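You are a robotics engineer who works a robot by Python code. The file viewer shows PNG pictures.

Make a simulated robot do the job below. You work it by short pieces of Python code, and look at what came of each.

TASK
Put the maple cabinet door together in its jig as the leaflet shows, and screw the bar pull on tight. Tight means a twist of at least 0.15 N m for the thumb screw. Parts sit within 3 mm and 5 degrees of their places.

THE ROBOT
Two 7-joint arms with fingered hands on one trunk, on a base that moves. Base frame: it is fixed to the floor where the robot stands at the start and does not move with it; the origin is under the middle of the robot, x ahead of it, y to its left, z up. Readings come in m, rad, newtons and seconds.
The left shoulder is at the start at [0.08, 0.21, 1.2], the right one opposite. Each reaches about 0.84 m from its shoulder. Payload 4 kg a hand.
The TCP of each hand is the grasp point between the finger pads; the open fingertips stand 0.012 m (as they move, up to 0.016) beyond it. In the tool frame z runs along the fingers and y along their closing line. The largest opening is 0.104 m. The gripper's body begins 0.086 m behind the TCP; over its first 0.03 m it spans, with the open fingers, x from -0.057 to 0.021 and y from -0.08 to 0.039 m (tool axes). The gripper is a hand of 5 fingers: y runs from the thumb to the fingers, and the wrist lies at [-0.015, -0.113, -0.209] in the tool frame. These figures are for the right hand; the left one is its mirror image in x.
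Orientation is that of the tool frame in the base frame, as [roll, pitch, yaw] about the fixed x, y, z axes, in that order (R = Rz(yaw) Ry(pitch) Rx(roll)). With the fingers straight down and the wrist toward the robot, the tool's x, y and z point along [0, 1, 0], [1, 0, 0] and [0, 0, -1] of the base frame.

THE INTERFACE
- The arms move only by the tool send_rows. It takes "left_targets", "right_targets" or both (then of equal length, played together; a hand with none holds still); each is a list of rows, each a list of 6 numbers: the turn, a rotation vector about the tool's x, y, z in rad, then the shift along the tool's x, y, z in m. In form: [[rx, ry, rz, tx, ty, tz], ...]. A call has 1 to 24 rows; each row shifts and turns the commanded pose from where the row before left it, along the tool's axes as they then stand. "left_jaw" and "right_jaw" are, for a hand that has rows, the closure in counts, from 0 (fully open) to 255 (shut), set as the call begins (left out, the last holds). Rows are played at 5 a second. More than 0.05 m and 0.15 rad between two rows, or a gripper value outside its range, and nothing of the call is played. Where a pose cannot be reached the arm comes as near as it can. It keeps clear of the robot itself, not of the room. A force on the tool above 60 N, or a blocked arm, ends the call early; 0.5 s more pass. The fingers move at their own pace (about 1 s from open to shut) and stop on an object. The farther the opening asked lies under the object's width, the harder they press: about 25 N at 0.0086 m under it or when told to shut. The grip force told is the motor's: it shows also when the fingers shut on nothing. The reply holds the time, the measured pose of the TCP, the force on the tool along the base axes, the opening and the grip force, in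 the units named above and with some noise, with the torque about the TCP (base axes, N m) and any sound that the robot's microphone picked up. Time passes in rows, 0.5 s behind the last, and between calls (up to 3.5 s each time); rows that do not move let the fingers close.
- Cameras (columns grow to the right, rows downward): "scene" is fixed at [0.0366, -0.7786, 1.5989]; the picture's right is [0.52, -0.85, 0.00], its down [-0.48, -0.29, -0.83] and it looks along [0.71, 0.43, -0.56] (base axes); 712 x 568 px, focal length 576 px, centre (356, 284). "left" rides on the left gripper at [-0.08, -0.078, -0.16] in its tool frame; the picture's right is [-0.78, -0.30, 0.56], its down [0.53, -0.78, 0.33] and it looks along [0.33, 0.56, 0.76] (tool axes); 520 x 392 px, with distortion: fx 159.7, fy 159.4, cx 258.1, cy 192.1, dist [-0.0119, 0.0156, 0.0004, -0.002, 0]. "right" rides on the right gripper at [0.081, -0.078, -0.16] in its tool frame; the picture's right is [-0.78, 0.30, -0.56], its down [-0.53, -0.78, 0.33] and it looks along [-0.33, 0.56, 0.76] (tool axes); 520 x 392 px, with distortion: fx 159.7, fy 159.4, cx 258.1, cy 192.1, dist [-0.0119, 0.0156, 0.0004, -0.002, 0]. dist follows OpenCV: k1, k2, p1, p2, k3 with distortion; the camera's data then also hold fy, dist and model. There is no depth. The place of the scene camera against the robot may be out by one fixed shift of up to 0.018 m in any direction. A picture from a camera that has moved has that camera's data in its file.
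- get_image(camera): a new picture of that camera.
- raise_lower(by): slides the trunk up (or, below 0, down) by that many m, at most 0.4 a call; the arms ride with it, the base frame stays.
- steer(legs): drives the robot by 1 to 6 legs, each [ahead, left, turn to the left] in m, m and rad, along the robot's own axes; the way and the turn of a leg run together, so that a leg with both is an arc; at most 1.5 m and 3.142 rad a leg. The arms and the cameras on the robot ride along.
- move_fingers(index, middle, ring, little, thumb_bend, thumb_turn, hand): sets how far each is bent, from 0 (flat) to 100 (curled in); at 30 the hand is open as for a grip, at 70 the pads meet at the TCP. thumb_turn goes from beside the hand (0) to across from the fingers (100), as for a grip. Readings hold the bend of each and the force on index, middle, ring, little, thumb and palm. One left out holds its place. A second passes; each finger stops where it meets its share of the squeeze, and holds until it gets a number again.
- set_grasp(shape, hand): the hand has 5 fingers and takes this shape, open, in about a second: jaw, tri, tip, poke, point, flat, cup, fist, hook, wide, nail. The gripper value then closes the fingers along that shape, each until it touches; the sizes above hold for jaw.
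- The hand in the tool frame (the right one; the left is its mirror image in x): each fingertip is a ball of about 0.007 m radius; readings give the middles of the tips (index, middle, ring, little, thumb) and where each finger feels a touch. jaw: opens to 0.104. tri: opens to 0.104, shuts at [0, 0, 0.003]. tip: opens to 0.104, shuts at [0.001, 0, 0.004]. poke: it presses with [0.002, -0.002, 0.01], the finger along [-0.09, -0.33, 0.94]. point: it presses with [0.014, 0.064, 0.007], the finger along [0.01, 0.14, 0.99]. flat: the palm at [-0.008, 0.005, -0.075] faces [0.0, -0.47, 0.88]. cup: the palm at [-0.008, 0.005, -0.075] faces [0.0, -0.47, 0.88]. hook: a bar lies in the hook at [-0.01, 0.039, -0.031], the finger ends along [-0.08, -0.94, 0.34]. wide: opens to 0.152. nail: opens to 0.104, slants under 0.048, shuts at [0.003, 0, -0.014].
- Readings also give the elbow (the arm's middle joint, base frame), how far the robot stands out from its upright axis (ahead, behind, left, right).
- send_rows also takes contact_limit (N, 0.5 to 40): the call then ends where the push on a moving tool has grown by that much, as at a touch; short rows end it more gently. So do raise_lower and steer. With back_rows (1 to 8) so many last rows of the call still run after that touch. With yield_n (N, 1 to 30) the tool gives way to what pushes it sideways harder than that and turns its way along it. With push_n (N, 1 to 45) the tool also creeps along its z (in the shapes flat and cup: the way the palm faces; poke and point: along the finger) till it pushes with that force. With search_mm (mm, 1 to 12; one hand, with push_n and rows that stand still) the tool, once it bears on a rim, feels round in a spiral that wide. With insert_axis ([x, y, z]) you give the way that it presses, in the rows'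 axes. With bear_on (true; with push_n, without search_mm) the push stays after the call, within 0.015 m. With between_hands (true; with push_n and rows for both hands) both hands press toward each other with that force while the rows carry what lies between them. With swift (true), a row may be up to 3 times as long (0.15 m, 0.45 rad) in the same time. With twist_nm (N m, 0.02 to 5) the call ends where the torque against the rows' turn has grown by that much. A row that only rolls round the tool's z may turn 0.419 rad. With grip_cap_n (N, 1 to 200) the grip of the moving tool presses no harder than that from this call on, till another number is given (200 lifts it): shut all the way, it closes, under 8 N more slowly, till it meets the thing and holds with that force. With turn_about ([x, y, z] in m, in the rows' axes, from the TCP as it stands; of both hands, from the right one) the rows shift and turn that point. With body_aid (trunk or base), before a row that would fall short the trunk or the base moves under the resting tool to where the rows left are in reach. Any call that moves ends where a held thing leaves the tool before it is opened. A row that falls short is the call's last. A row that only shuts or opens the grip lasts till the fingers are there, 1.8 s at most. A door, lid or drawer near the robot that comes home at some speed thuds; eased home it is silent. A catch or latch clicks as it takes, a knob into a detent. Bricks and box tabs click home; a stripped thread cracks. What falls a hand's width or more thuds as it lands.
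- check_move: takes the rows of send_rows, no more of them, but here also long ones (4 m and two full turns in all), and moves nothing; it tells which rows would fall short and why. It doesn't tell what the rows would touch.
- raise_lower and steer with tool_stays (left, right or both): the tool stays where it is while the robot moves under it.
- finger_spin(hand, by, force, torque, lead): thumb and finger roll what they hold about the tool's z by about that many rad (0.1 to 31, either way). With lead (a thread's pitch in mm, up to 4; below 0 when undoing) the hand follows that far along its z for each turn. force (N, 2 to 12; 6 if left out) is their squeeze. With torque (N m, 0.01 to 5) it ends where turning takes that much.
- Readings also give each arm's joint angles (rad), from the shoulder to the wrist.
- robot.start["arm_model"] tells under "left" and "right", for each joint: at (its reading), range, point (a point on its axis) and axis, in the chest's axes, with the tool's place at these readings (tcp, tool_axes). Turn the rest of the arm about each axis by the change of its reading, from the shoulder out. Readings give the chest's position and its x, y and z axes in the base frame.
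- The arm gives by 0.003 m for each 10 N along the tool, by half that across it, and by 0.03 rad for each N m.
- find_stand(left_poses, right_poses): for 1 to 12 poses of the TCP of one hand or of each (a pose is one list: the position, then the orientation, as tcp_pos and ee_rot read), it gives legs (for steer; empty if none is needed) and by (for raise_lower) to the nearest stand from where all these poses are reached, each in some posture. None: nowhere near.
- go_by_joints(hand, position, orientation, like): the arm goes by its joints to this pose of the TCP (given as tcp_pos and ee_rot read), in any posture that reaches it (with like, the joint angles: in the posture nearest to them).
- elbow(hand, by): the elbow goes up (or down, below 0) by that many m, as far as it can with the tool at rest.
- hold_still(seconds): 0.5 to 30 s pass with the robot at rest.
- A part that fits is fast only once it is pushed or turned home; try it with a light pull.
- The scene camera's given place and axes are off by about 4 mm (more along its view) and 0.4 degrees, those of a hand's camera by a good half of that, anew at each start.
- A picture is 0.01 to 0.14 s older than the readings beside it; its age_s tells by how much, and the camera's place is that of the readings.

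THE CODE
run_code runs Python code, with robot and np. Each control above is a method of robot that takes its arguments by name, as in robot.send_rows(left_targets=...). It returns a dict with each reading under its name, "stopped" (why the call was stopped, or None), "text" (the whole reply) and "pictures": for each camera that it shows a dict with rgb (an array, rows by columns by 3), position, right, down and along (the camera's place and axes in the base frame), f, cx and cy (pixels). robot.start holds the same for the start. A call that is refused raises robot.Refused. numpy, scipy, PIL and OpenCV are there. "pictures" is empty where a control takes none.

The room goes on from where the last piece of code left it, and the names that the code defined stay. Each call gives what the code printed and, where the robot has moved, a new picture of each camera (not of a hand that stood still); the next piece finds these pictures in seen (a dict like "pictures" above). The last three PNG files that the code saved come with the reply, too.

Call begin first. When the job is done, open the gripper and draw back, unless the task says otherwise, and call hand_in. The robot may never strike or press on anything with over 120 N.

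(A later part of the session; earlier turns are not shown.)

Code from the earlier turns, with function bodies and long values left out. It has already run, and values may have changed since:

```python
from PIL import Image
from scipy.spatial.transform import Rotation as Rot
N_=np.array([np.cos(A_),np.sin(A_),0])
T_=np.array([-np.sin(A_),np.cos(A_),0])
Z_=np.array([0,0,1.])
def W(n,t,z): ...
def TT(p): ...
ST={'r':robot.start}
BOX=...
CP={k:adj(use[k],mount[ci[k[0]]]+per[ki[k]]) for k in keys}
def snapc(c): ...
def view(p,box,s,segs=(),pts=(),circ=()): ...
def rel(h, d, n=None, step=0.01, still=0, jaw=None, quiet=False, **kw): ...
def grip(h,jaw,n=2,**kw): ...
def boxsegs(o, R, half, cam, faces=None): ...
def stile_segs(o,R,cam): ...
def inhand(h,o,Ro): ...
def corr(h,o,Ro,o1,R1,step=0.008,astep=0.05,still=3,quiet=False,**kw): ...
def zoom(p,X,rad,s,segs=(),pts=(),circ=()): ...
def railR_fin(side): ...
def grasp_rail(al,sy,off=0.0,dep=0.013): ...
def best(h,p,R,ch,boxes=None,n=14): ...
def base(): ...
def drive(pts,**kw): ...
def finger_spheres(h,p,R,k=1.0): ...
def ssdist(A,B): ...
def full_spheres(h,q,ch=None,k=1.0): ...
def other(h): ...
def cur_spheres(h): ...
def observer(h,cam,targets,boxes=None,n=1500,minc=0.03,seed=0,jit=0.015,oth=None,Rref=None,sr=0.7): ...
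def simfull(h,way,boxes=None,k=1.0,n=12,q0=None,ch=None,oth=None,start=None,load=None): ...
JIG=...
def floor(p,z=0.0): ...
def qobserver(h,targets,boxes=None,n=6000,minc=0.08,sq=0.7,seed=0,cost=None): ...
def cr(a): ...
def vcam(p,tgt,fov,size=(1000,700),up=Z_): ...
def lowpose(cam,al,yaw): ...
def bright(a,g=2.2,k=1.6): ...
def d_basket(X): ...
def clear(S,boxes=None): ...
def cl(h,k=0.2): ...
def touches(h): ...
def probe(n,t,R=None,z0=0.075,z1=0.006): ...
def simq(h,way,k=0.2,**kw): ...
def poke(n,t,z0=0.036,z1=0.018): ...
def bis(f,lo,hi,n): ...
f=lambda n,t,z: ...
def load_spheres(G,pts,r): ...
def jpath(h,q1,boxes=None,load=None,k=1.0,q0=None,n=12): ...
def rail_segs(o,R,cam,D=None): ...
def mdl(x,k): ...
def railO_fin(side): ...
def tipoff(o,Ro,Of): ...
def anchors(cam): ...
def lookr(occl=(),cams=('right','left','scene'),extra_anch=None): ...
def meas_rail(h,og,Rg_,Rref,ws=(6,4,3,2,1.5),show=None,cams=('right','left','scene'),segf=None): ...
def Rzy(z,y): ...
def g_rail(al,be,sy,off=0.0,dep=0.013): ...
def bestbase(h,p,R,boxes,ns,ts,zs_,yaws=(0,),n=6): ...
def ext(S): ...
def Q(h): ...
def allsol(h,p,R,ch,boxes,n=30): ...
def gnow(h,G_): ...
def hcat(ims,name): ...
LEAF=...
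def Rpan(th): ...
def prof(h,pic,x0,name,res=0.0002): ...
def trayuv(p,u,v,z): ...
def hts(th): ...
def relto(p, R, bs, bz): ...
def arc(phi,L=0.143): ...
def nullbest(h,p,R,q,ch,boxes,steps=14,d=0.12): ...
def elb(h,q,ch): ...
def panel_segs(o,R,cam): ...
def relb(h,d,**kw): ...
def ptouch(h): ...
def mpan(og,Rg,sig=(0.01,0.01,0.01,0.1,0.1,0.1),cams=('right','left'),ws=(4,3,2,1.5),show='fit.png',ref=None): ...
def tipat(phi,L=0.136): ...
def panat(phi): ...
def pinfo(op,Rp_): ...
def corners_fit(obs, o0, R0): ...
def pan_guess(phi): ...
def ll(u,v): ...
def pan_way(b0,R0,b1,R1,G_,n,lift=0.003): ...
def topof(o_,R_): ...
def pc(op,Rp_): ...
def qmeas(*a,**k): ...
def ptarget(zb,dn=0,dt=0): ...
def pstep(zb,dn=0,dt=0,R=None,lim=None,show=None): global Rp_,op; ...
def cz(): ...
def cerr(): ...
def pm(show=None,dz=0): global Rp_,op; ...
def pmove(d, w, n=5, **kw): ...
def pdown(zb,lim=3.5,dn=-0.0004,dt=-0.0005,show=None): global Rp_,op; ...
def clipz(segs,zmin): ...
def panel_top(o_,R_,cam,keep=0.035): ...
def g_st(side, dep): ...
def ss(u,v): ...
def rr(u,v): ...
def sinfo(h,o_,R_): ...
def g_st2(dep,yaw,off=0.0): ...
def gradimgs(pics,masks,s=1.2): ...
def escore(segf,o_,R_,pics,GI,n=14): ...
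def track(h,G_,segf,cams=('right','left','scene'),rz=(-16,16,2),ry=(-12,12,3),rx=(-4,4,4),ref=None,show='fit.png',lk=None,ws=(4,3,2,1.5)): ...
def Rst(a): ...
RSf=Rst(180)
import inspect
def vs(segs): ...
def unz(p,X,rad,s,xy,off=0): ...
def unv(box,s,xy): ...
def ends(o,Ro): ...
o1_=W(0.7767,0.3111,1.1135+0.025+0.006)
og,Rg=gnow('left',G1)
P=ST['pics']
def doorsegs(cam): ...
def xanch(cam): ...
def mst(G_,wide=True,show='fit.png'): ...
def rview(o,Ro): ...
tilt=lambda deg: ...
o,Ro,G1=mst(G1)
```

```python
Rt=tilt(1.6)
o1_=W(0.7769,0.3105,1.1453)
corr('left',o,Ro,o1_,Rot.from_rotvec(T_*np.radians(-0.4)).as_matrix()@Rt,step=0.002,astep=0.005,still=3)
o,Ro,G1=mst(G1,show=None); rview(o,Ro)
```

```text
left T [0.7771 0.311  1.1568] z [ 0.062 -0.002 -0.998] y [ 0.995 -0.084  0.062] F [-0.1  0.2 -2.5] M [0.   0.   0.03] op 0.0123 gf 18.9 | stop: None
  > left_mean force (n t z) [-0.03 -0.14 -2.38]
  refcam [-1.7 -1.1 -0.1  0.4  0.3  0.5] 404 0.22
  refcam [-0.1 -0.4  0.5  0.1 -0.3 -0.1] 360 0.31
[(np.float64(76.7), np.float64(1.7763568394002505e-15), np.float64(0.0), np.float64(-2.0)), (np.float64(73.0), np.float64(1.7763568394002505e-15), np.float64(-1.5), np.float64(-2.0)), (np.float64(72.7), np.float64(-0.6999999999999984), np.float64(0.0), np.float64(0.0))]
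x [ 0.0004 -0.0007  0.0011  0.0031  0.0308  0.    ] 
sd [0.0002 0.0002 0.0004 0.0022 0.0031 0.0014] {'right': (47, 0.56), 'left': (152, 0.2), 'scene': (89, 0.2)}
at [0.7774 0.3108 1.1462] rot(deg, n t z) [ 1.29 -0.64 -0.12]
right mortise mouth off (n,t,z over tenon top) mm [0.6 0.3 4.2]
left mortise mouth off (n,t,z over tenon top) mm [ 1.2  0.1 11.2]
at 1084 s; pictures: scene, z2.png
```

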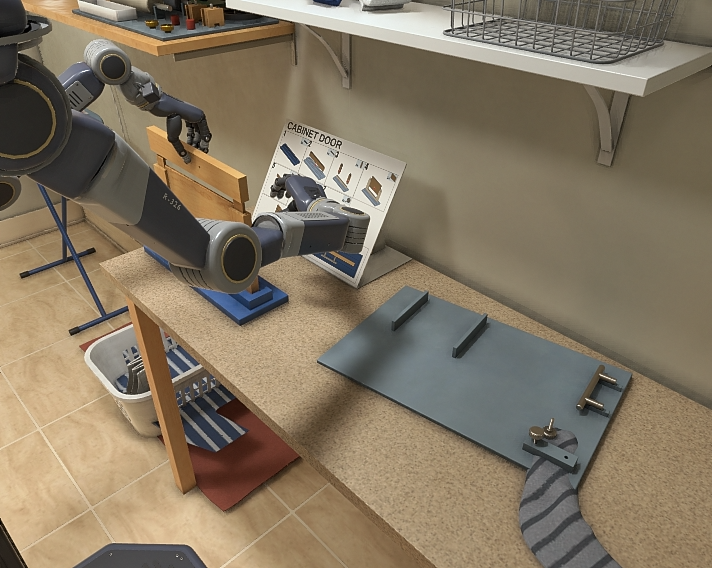

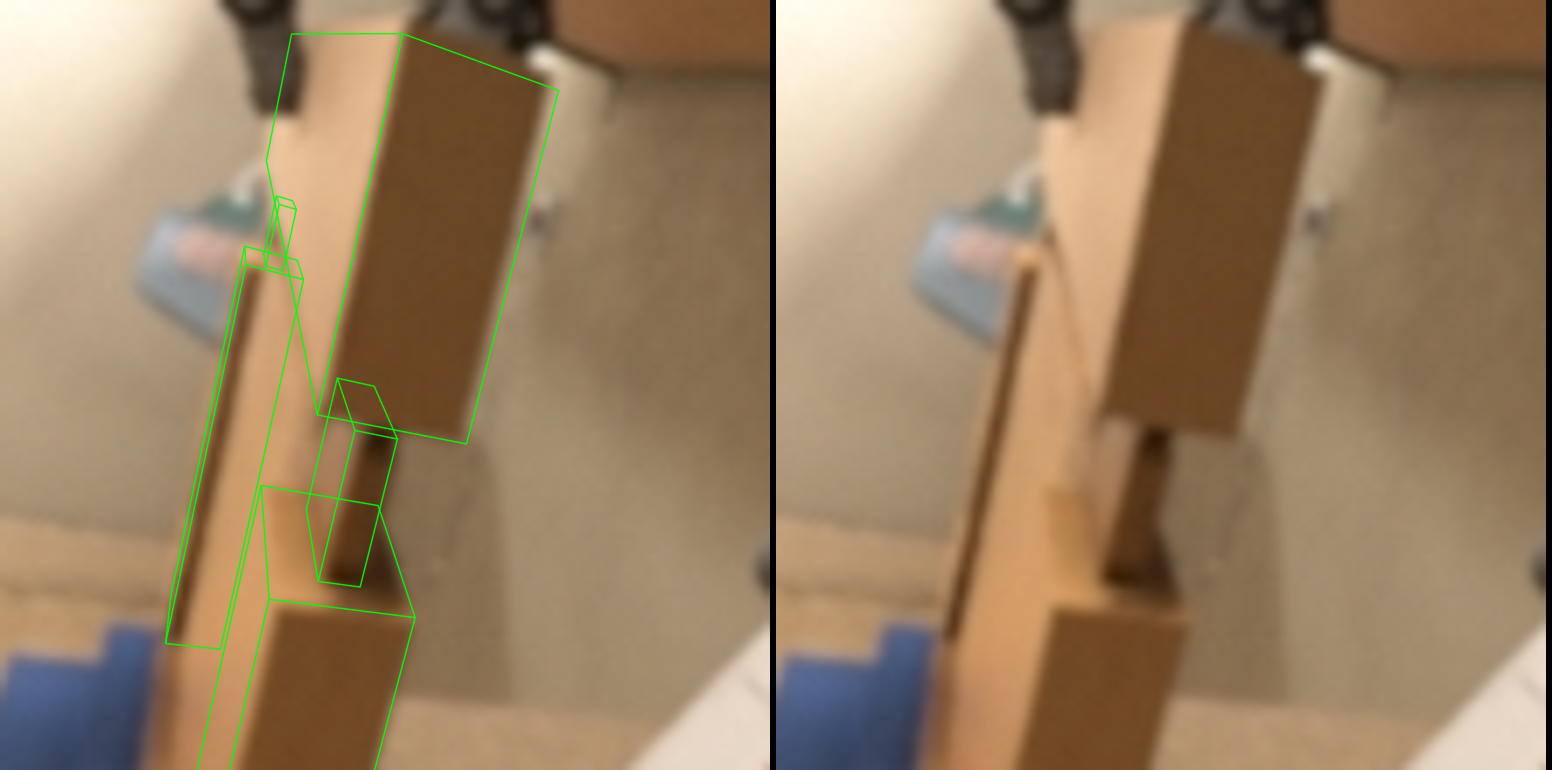

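```python
rel('left',[-0.0004,0,-0.009],step=0.0015,still=3,contact_limit=3)
o,Ro,G1=mst(G1,show=None); rview(o,Ro)
```

```text
left T [0.7771 0.3096 1.1478] z [ 0.062 -0.002 -0.998] y [ 0.995 -0.082  0.062] F [-0.2  0.1 -1.7] M [0.01 0.   0.02] op 0.0117 gf 19.0 | stop: None
  > left_mean force (n t z) [-0.28  0.16 -2.15]
  refcam [-1.3 -1.  -0.   0.2 -0.4  1.2] 396 0.23
  refcam [-0.  -0.7  1.2 -0.1 -0.1 -1. ] 368 0.33
[(np.float64(68.3), np.float64(0.700000000000002), np.float64(0.0), np.float64(-2.0)), (np.float64(68.1), np.float64(0.700000000000002), np.float64(0.0), np.float64(0.0)), (np.float64(67.0), np.float64(0.700000000000002), np.float64(-1.5), np.float64(-2.0))]
x [-0.0003  0.001  -0.0003 -0.0001  0.0244  0.0002] 
sd [0.0002 0.0002 0.0005 0.0028 0.003  0.0015] {'right': (45, 0.85), 'left': (148, 0.11), 'scene': (71, 0.17)}
at [0.7767 0.3111 1.1371] rot(deg, n t z) [ 1.15 -1.25 -0.69]
right mortise mouth off (n,t,z over tenon top) mm [-1.3  0.5 -4.5]
left mortise mouth off (n,t,z over tenon top) mm [2.3 0.3 1.8]
at 1086 s; pictures: scene, left, z2.png
```

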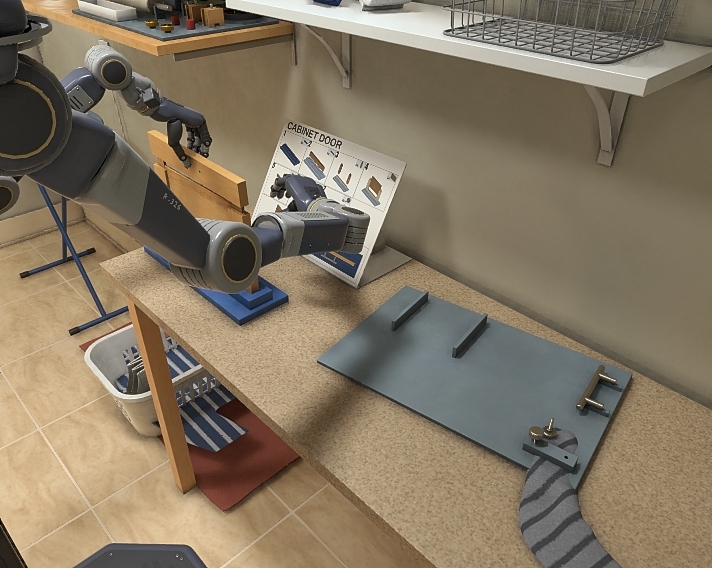

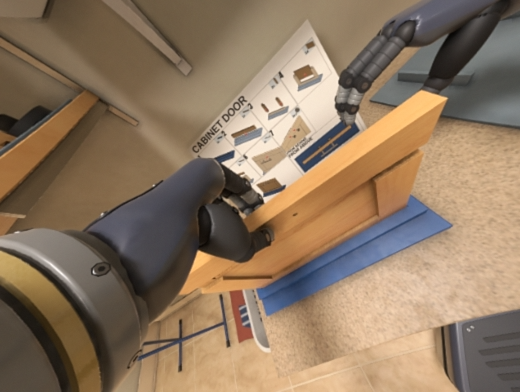

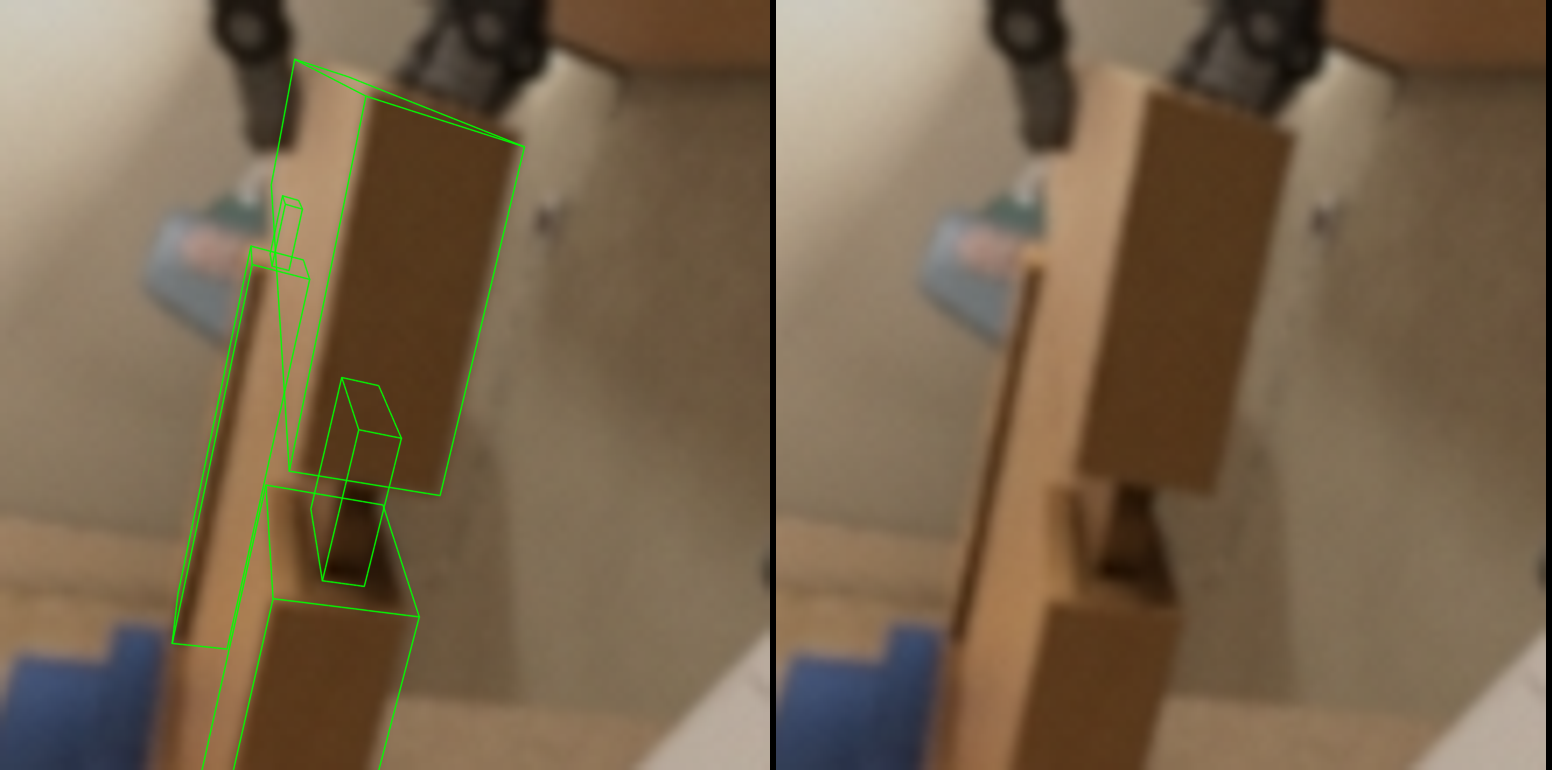

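```python
corr('left',o,Ro,W(0.7763,0.3111,1.1371),Rot.from_rotvec(T_*np.radians(-0.8)).as_matrix()@tilt(1.15),step=0.002,astep=0.005,still=3)
o,Ro,G1=mst(G1,show=None); rview(o,Ro)
```

```text
left T [0.776  0.3096 1.1476] z [ 0.057  0.005 -0.998] y [ 0.996 -0.074  0.057] F [ 0.1  0.1 -2.9] M [-0.05 -0.05  0.02] op 0.0117 gf 19.0 | stop: None
  > left_mean force (n t z) [-0.17 -0.37 -2.22]
  refcam [-1.5 -1.  -0.   0.3 -0.1  0.9] 403 0.24
  refcam [ 0.   0.2  0.6 -0.5 -0.1  0.7] 375 0.28
[(np.float64(70.2), np.float64(0.700000000000002), np.float64(-1.5), np.float64(-2.0)), (np.float64(69.5), np.float64(0.700000000000002), np.float64(0.0), np.float64(0.0)), (np.float64(68.9), np.float64(1.7763568394002505e-15), np.float64(-1.5), np.float64(2.0))]
x [-0.0009  0.0008 -0.0001  0.0203  0.0353  0.0134] 
sd [0.0002 0.0002 0.0004 0.0024 0.003  0.0015] {'right': (50, 0.73), 'left': (137, 0.11), 'scene': (71, 0.18)}
at [0.7762 0.3117 1.1367] rot(deg, n t z) [ 1.08 -0.84 -0.26]
right mortise mouth off (n,t,z over tenon top) mm [-0.8  1.1 -4.7]
left mortise mouth off (n,t,z over tenon top) mm [0.6 1.  1.1]
at 1087 s; pictures: scene, z2.png
```

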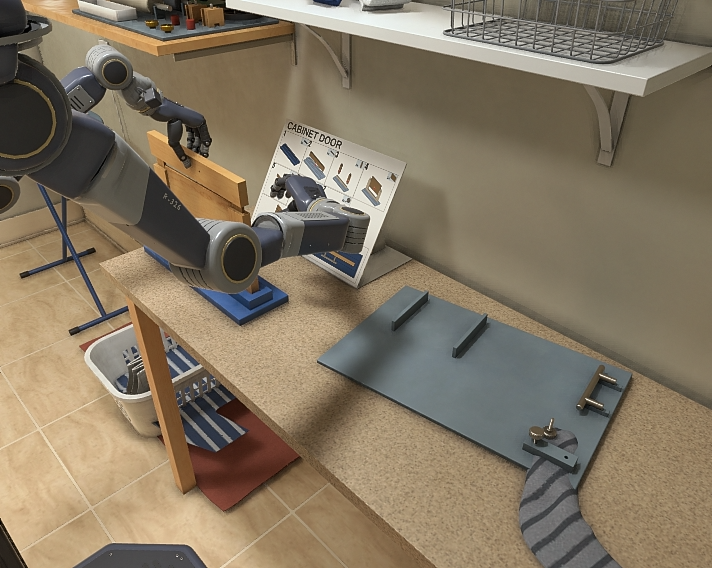

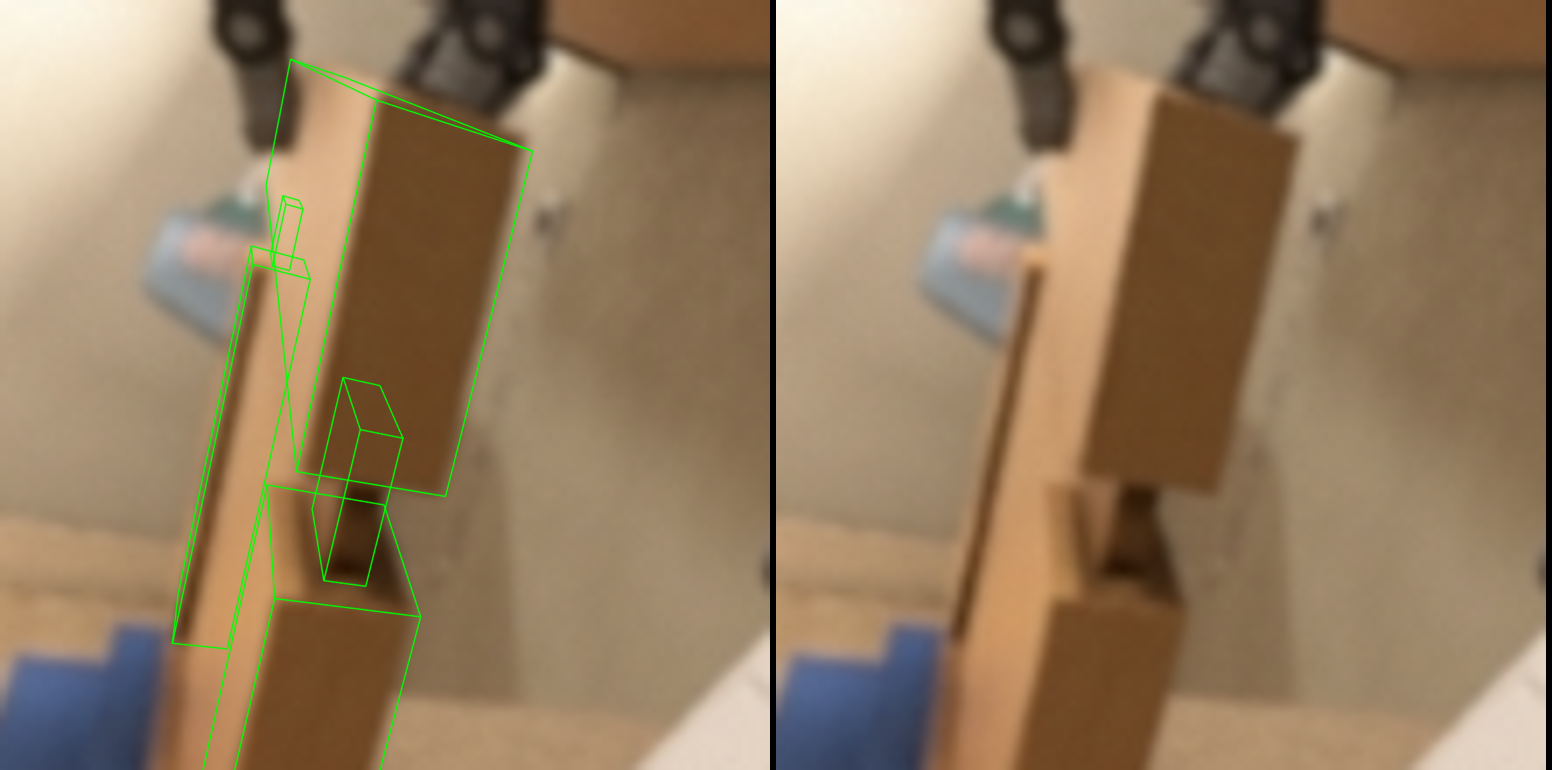

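```python
corr('left',o,Ro,W(0.7762,0.3112,1.1277),Rot.from_rotvec(Z_*np.radians(-0.2)).as_matrix()@Rot.from_rotvec(T_*np.radians(-0.6)).as_matrix()@tilt(0.2),step=0.0015,astep=0.005,still=3,contact_limit=4)
o,Ro,G1=mst(G1,show='fit.png'); rview(o,Ro)
```

```text
left T [0.7772 0.3087 1.139 ] z [ 0.051 -0.011 -0.999] y [ 0.996 -0.068  0.052] F [ 0.4 -0.5 -2. ] M [-0.01 -0.01  0.03] op 0.0113 gf 18.4 | stop: None
  > left_mean force (n t z) [ 0.12 -0.13 -2.04]
  refcam [-1.4 -1.  -0.   0.3 -0.1  0.9] 401 0.23
  refcam [-0.6 -0.9  0.6  1.  -0.9 -0.3] 342 0.28
[(np.float64(65.1), np.float64(1.7763568394002505e-15), np.float64(0.0), np.float64(0.0)), (np.float64(64.5), np.float64(0.700000000000002), np.float64(0.0), np.float64(-2.0)), (np.float64(63.6), np.float64(1.7763568394002505e-15), np.float64(0.0), np.float64(-2.0))]
x [-0.0001 -0.0002  0.0005  0.006   0.0094 -0.0038] 
sd [0.0002 0.0002 0.0004 0.0026 0.0029 0.0015] {'right': (49, 0.72), 'left': (158, 0.11), 'scene': (54, 0.17)}
at [0.7758 0.311  1.1281] rot(deg, n t z) [ 0.53  0.05 -0.19]
right mortise mouth off (n,t,z over tenon top) mm [ -1.4   0.2 -11.9]
left mortise mouth off (n,t,z over tenon top) mm [-0.4  0.1 -9. ]
at 1089 s; pictures: scene, left, fit.png, z2.png
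```

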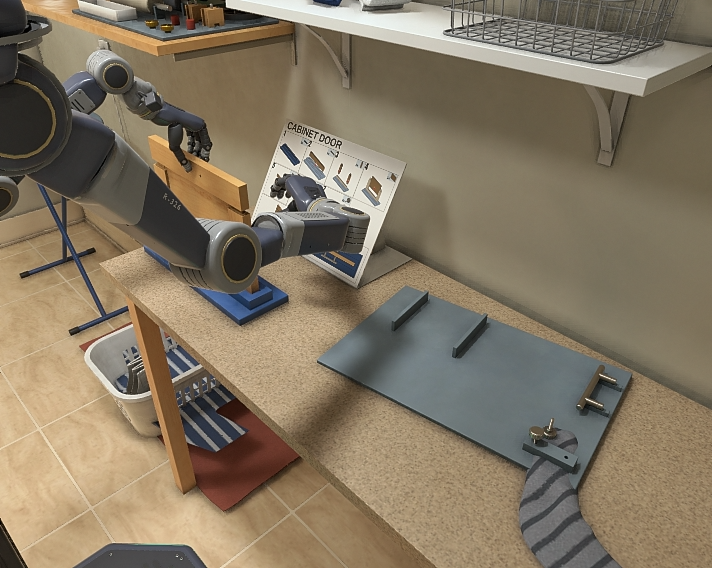

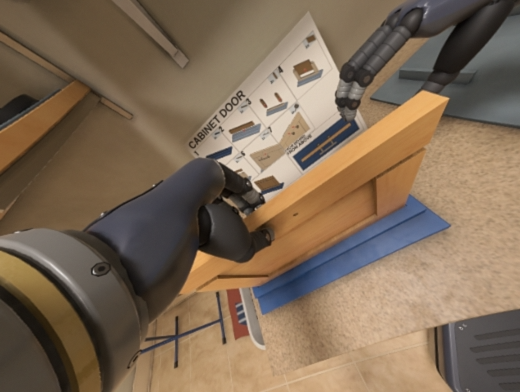

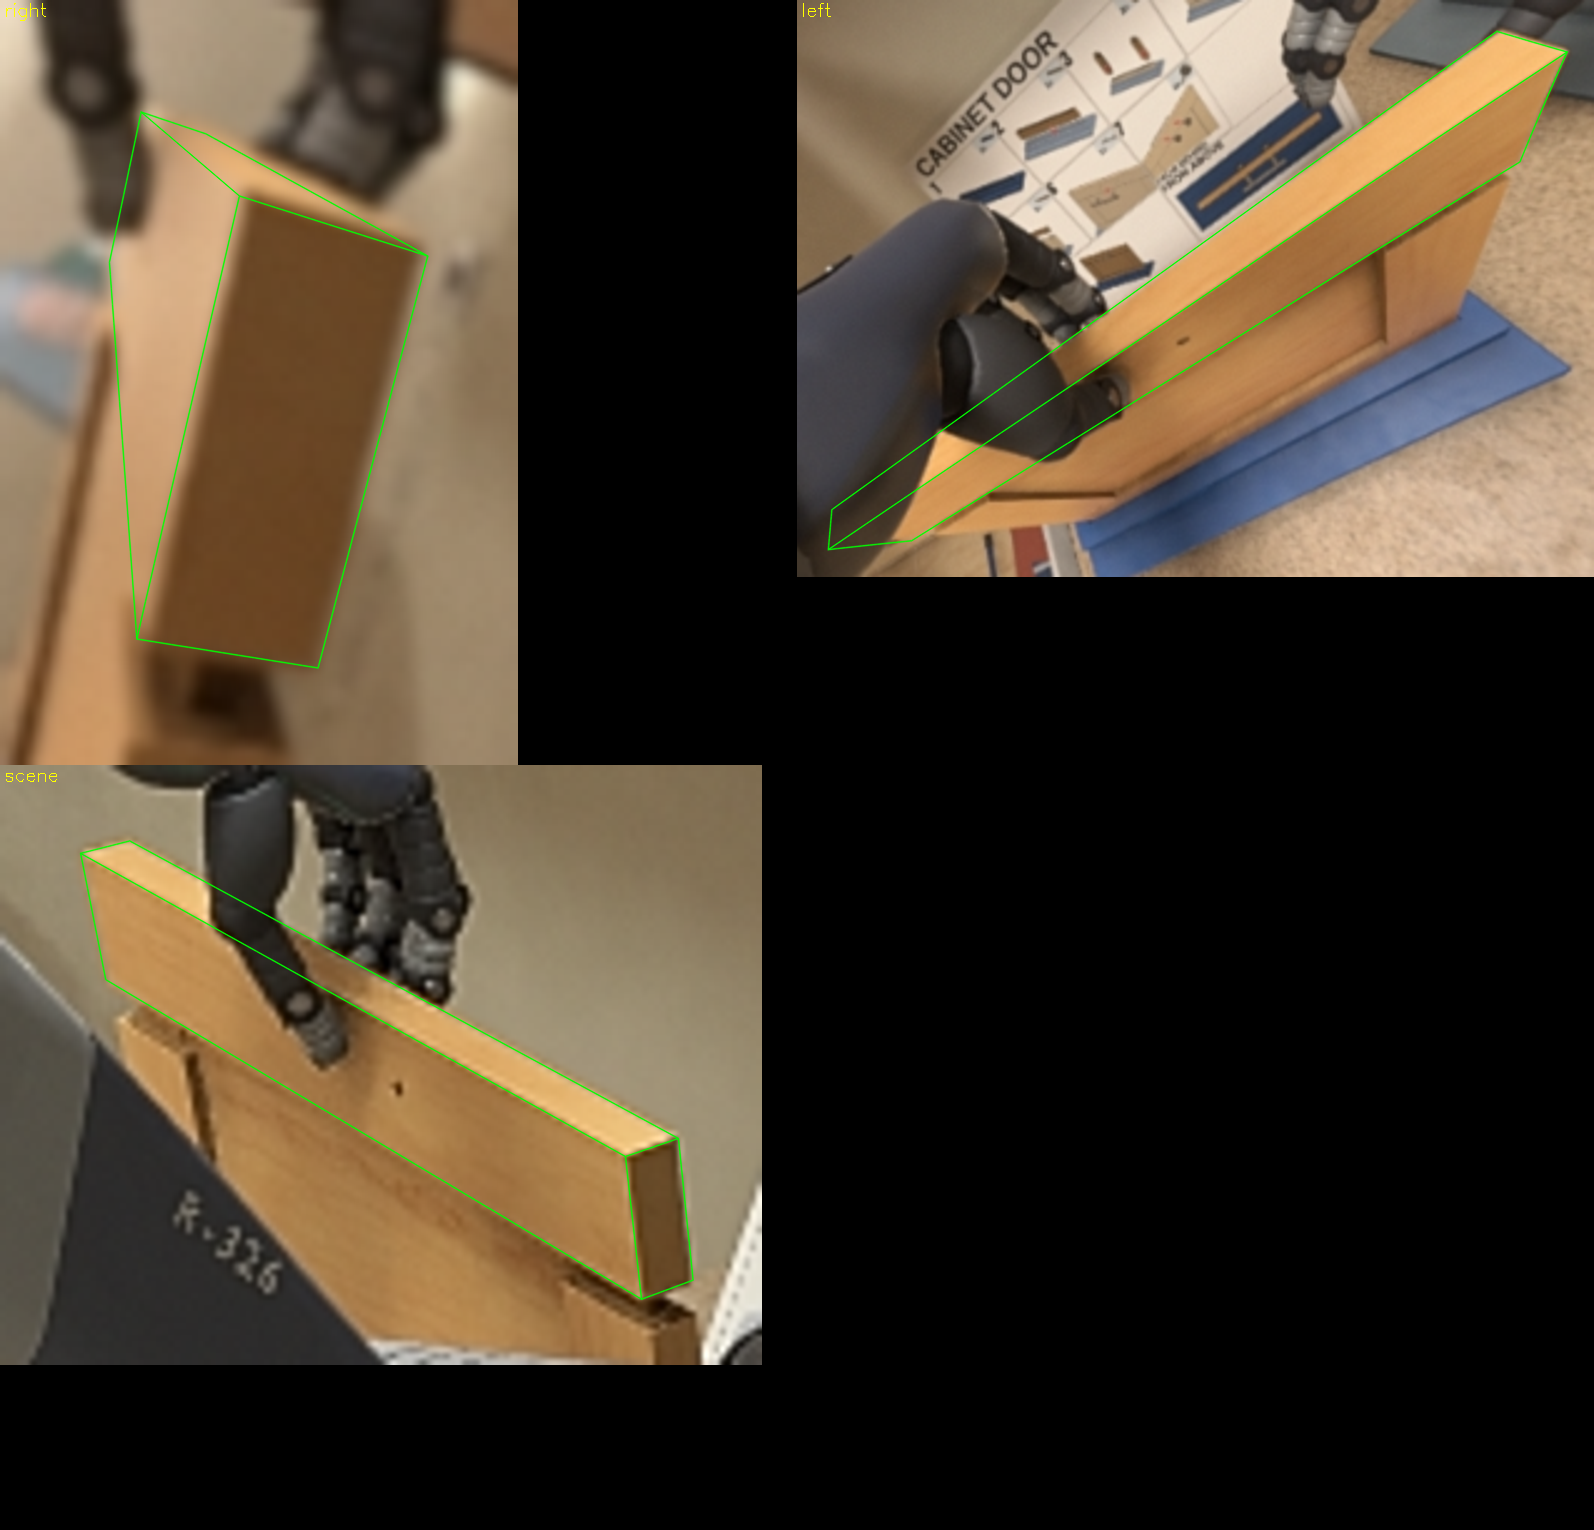

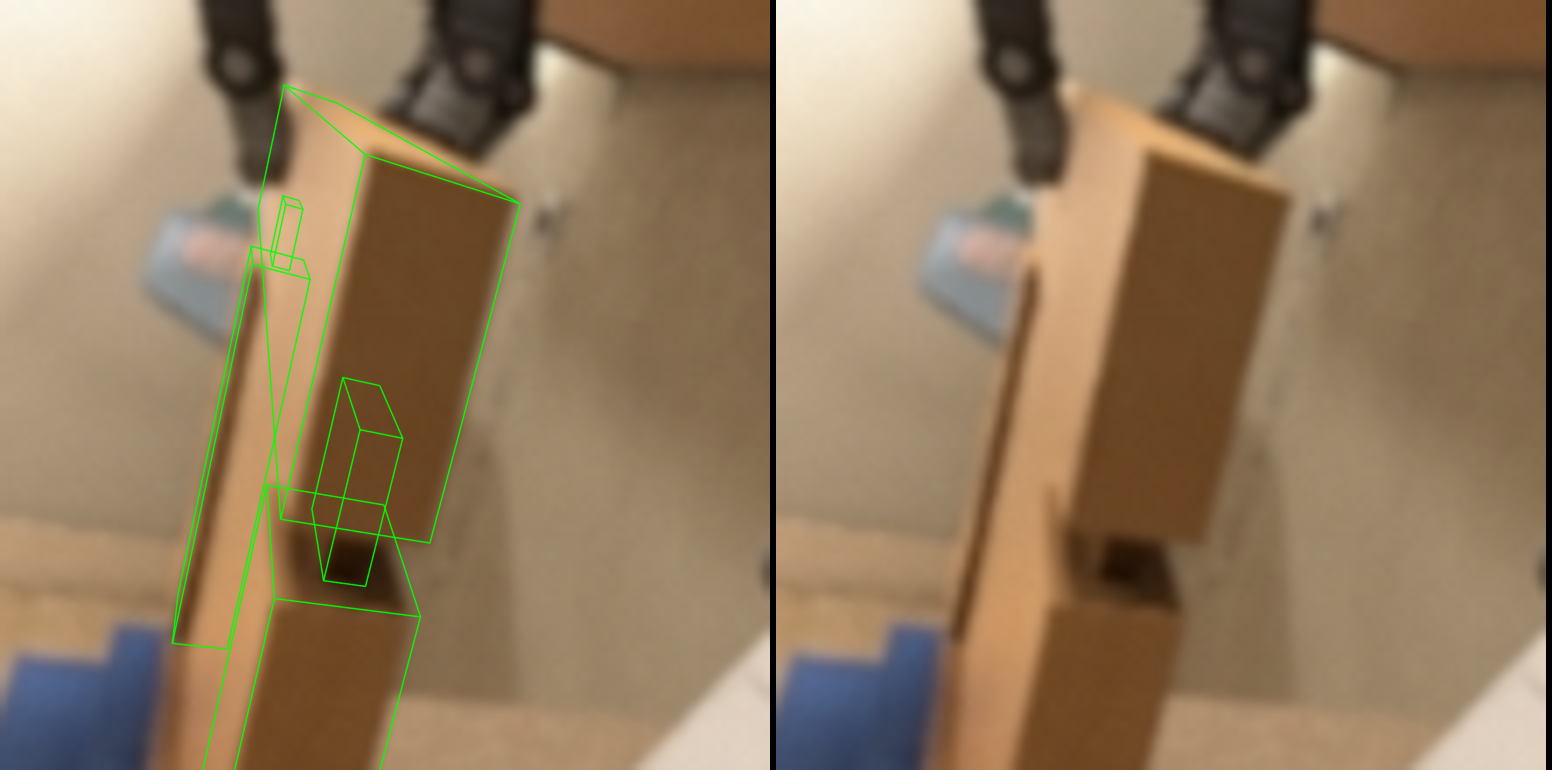

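```python
corr('left',o,Ro,W(0.7762,0.3111,1.1125),Rot.from_rotvec(Z_*np.radians(-0.1)).as_matrix()@tilt(0.0),step=0.0015,astep=0.005,still=3,contact_limit=6)
o,Ro,G1=mst(G1,show=None); rview(o,Ro)
```

```text
left T [0.7782 0.3087 1.1262] z [ 0.05  -0.021 -0.999] y [ 0.996 -0.069  0.052] F [0.4 0.4 2.1] M [ 0.03  0.02 -0.02] op 0.0113 gf 18.7 | stop: None
  > left_mean force (n t z) [0.06 1.04 2.83]
  refcam [-1.6 -1.1 -0.   0.3  0.   0.8] 383 0.2
  refcam [-0.1 -0.3  1.3 -0.1 -0.4  0.1] 351 0.25
[(np.float64(59.8), np.float64(-0.6999999999999984), np.float64(0.0), np.float64(2.0)), (np.float64(59.7), np.float64(1.7763568394002505e-15), np.float64(0.0), np.float64(0.0)), (np.float64(58.6), np.float64(-0.6999999999999984), np.float64(0.0), np.float64(0.0))]
x [-0.      0.0003  0.0009  0.0009 -0.0285 -0.0059] 
sd [0.0003 0.0002 0.0005 0.0027 0.0033 0.0017] {'right': (44, 0.48), 'left': (156, 0.13), 'scene': (46, 0.17)}
at [0.7763 0.3106 1.1168] rot(deg, n t z) [0.11 0.46 0.09]
right mortise mouth off (n,t,z over tenon top) mm [ -0.4  -0.5 -22. ]
left mortise mouth off (n,t,z over tenon top) mm [ -0.9  -0.6 -21.4]
at 1092 s; pictures: scene, left, z2.png
```

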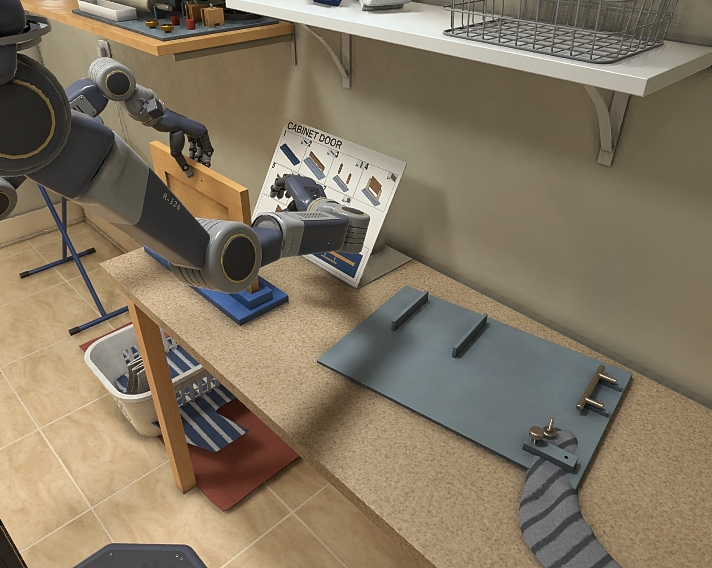

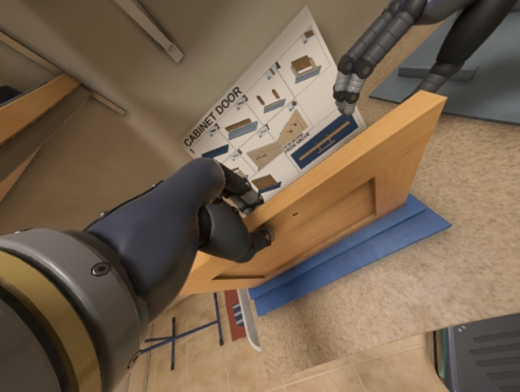

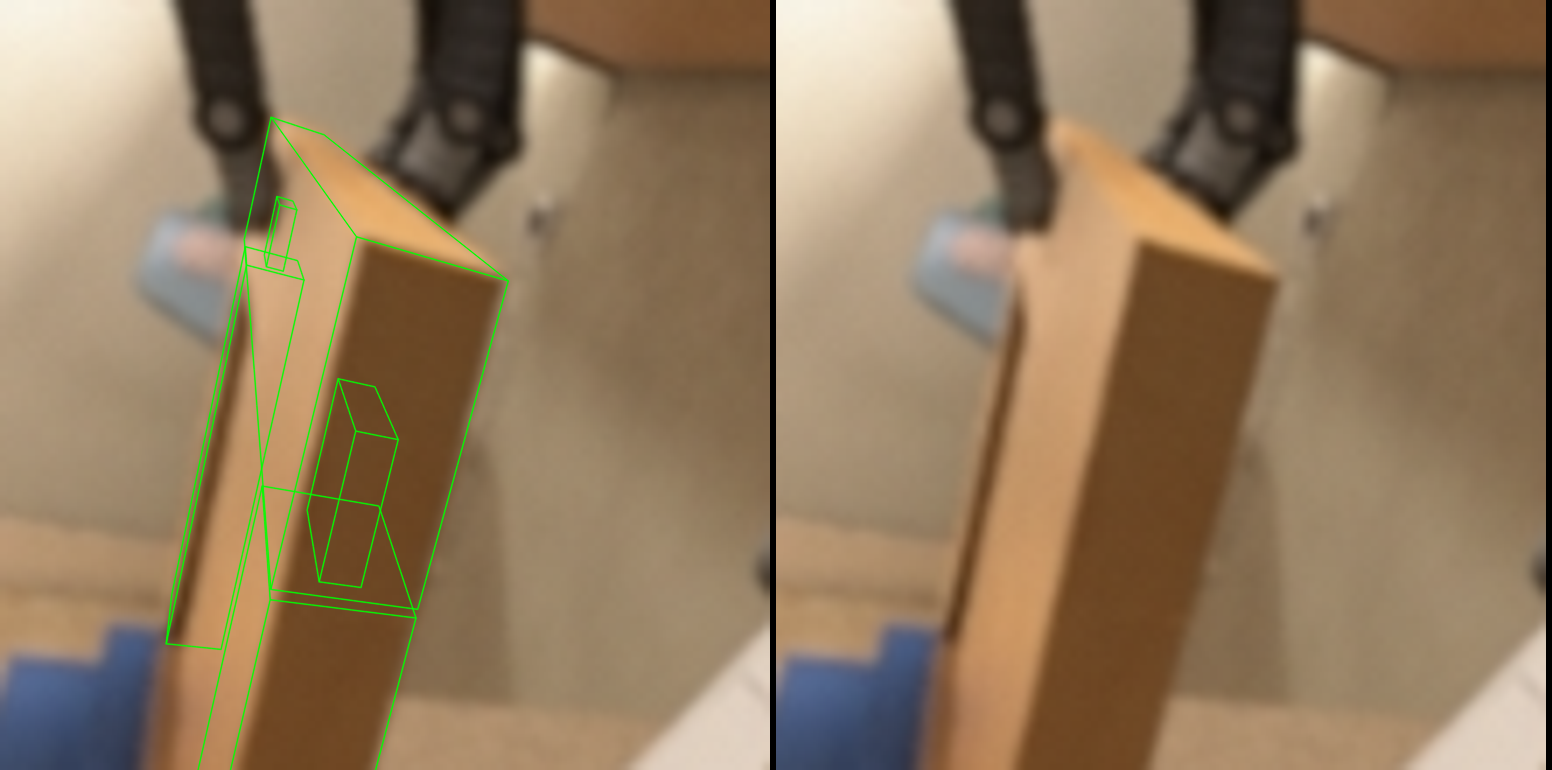

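```python
rel('left',[0,0,-0.003],step=0.001,still=3,contact_limit=8)
rel('left',[0,0,0.004],step=0.002,still=2)
grip('left',130,5)
rel('left',[0,0,0.05],step=0.012,still=1)
pics,masks=lookr([],extra_anch=xanch)
ims=[zoom(pics['left'],W(0.767,0.46,1.09),30,10),zoom(pics['left'],W(0.767,0.157,1.09),45,7),zoom(pics['scene'],W(0.767,0.46,1.09),25,12)]
hcat(ims,'z.png')
```

```text
left T [0.7784 0.3087 1.1257] z [ 0.053 -0.021 -0.998] y [ 0.996 -0.071  0.055] F [ 0.2 -0.3  8.7] M [ 0.02  0.05 -0.04] op 0.0115 gf 19.1 | stop: None
  > left_mean force (n t z) [-0.02  0.68  8.75]
left T [0.7779 0.3088 1.1262] z [ 0.05  -0.021 -0.999] y [ 0.996 -0.069  0.052] F [-0.6  0.7  1.8] M [ 0.01 -0.01 -0.04] op 0.0115 gf 18.9 | stop: None
  > left_mean force (n t z) [-0.32  0.7   2.31]
left T [0.7763 0.3101 1.1258] z [ 0.05  -0.021 -0.999] y [ 0.996 -0.069  0.052] F [ 0.  -0.4 -0.5] M [-0.01 -0.02 -0.01] op 0.0493 gf 0.1 | stop: None
  fingers [0.1, 0.1, 0.0, 0.1, 0.0, 0.0] bend [50.0, 50.0, 51.0, 51.0, 52.0, 100.0] tips [[-6.3, 33.4, 4.3], [11.1, 32.6, 4.2], [28.3, 32.3, 0.4], [42.6, 35.0, -11.6], [0.0, -34.0, 2.8]]
left T [0.7769 0.3074 1.1763] z [ 0.05  -0.021 -0.999] y [ 0.996 -0.069  0.052] F [ 0.4 -0.4  0. ] M [-0.02 -0.01  0.  ] op 0.0493 gf 0.0 | stop: None
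  refcam [-0.6 -1.7 -0.9  0.6 -0.4  0.5] 416 0.22
  refcam [-0.2 -0.1  1.   0.  -0.7  0.2] 400 0.29
at 1098 s; pictures: scene, left, z.png
```

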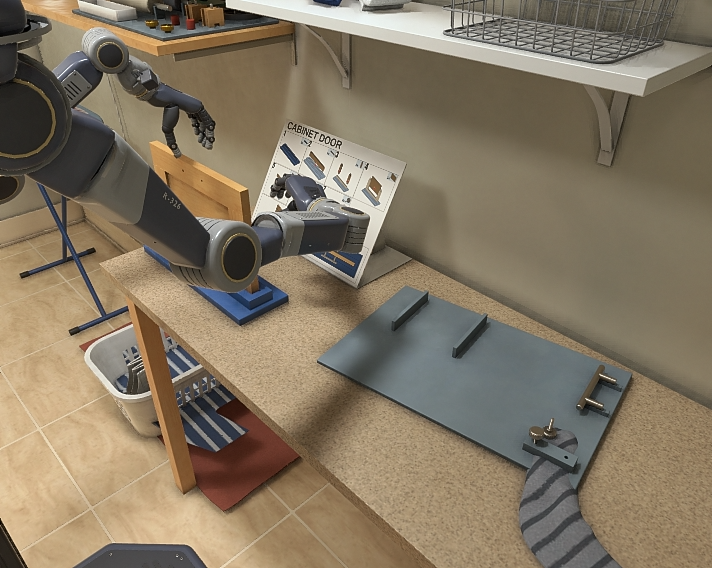

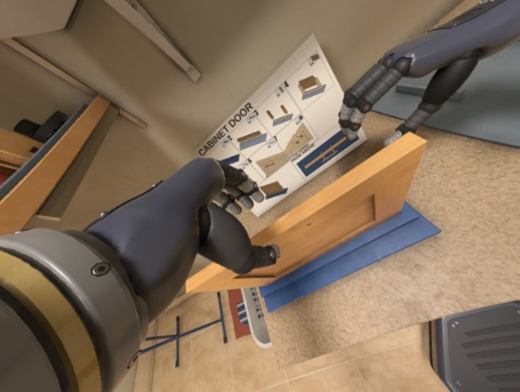

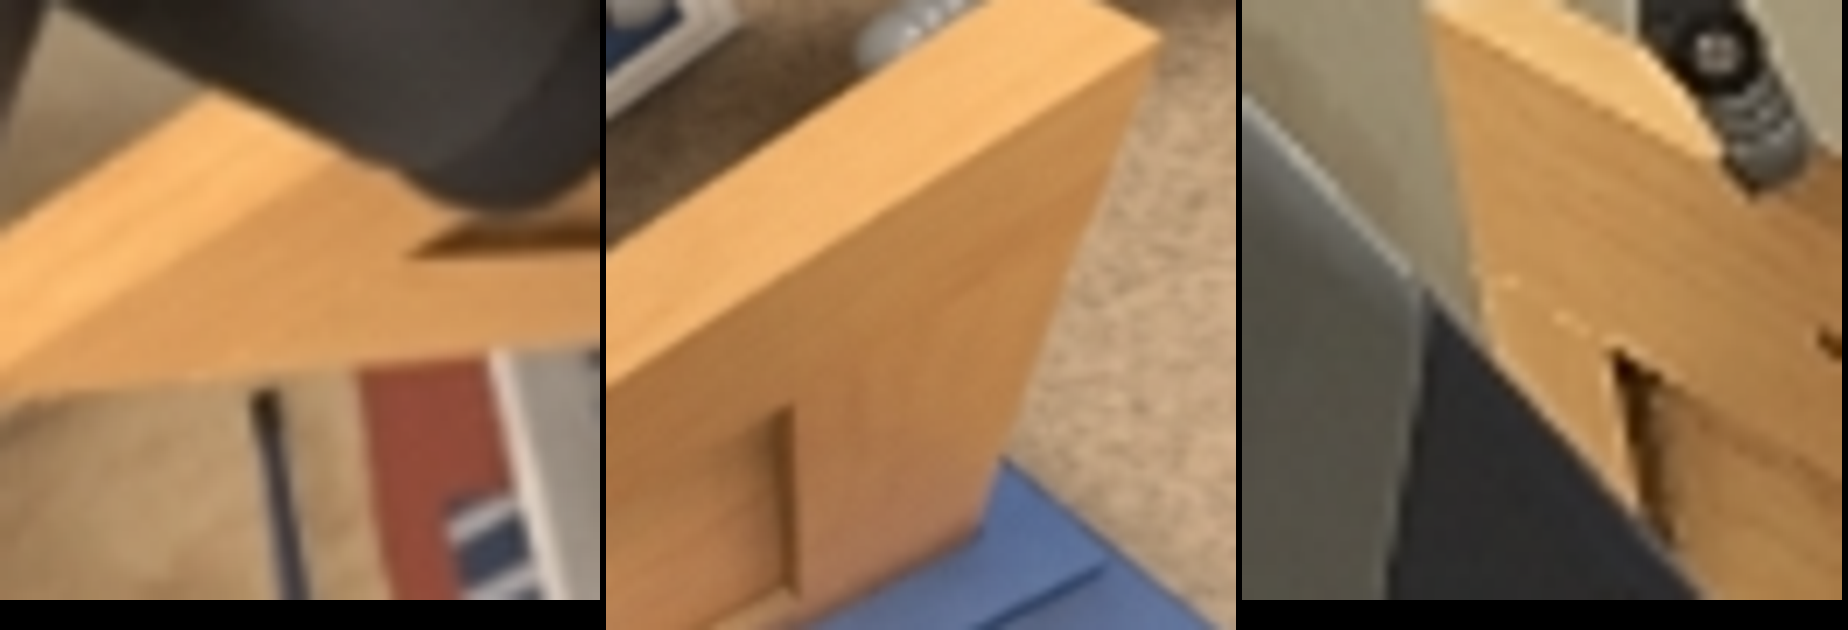

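```python
JIG['door']=([0.766,0.131,0.93],[0.788,0.491,1.143]); BXs={**BOX,**LEAF,**JIG}
print(list(CP.keys()))
Image.fromarray(view(pics['left'],(235,90,375,200),10)).save('z.png')
ps=snapc('scene')
Image.fromarray(view(ps,(510,350,640,490),10)).save('z2.png')
```

```text
['s0', 'l0', 'r0', 'l1', 'r1', 'l2', 'r2', 'lf0', 'lf1', 'lf2', 'lj0', 'lj1', 'lj2', 'lj3', 'lj4', 'lj5', 'lj6', 'rj0', 'rj1', 'rj2', 'rj3', 'rj4', 'rj5', 'rj6', 'rj8', 'r3', 'rp0', 'lp0', 'rp1', 'rp2', 'fl0', 'fl1', 'fl2', 'fl3', 'fl4', 'fl5', 'fl6', 'b0', 'b1', 'b2', 'b3', 'fl7', 'fl8', 'b4', 'b5', 'b6', 'lr1', 'rr1', 'rp3']
at 1098 s; pictures: z.png, z2.png
```

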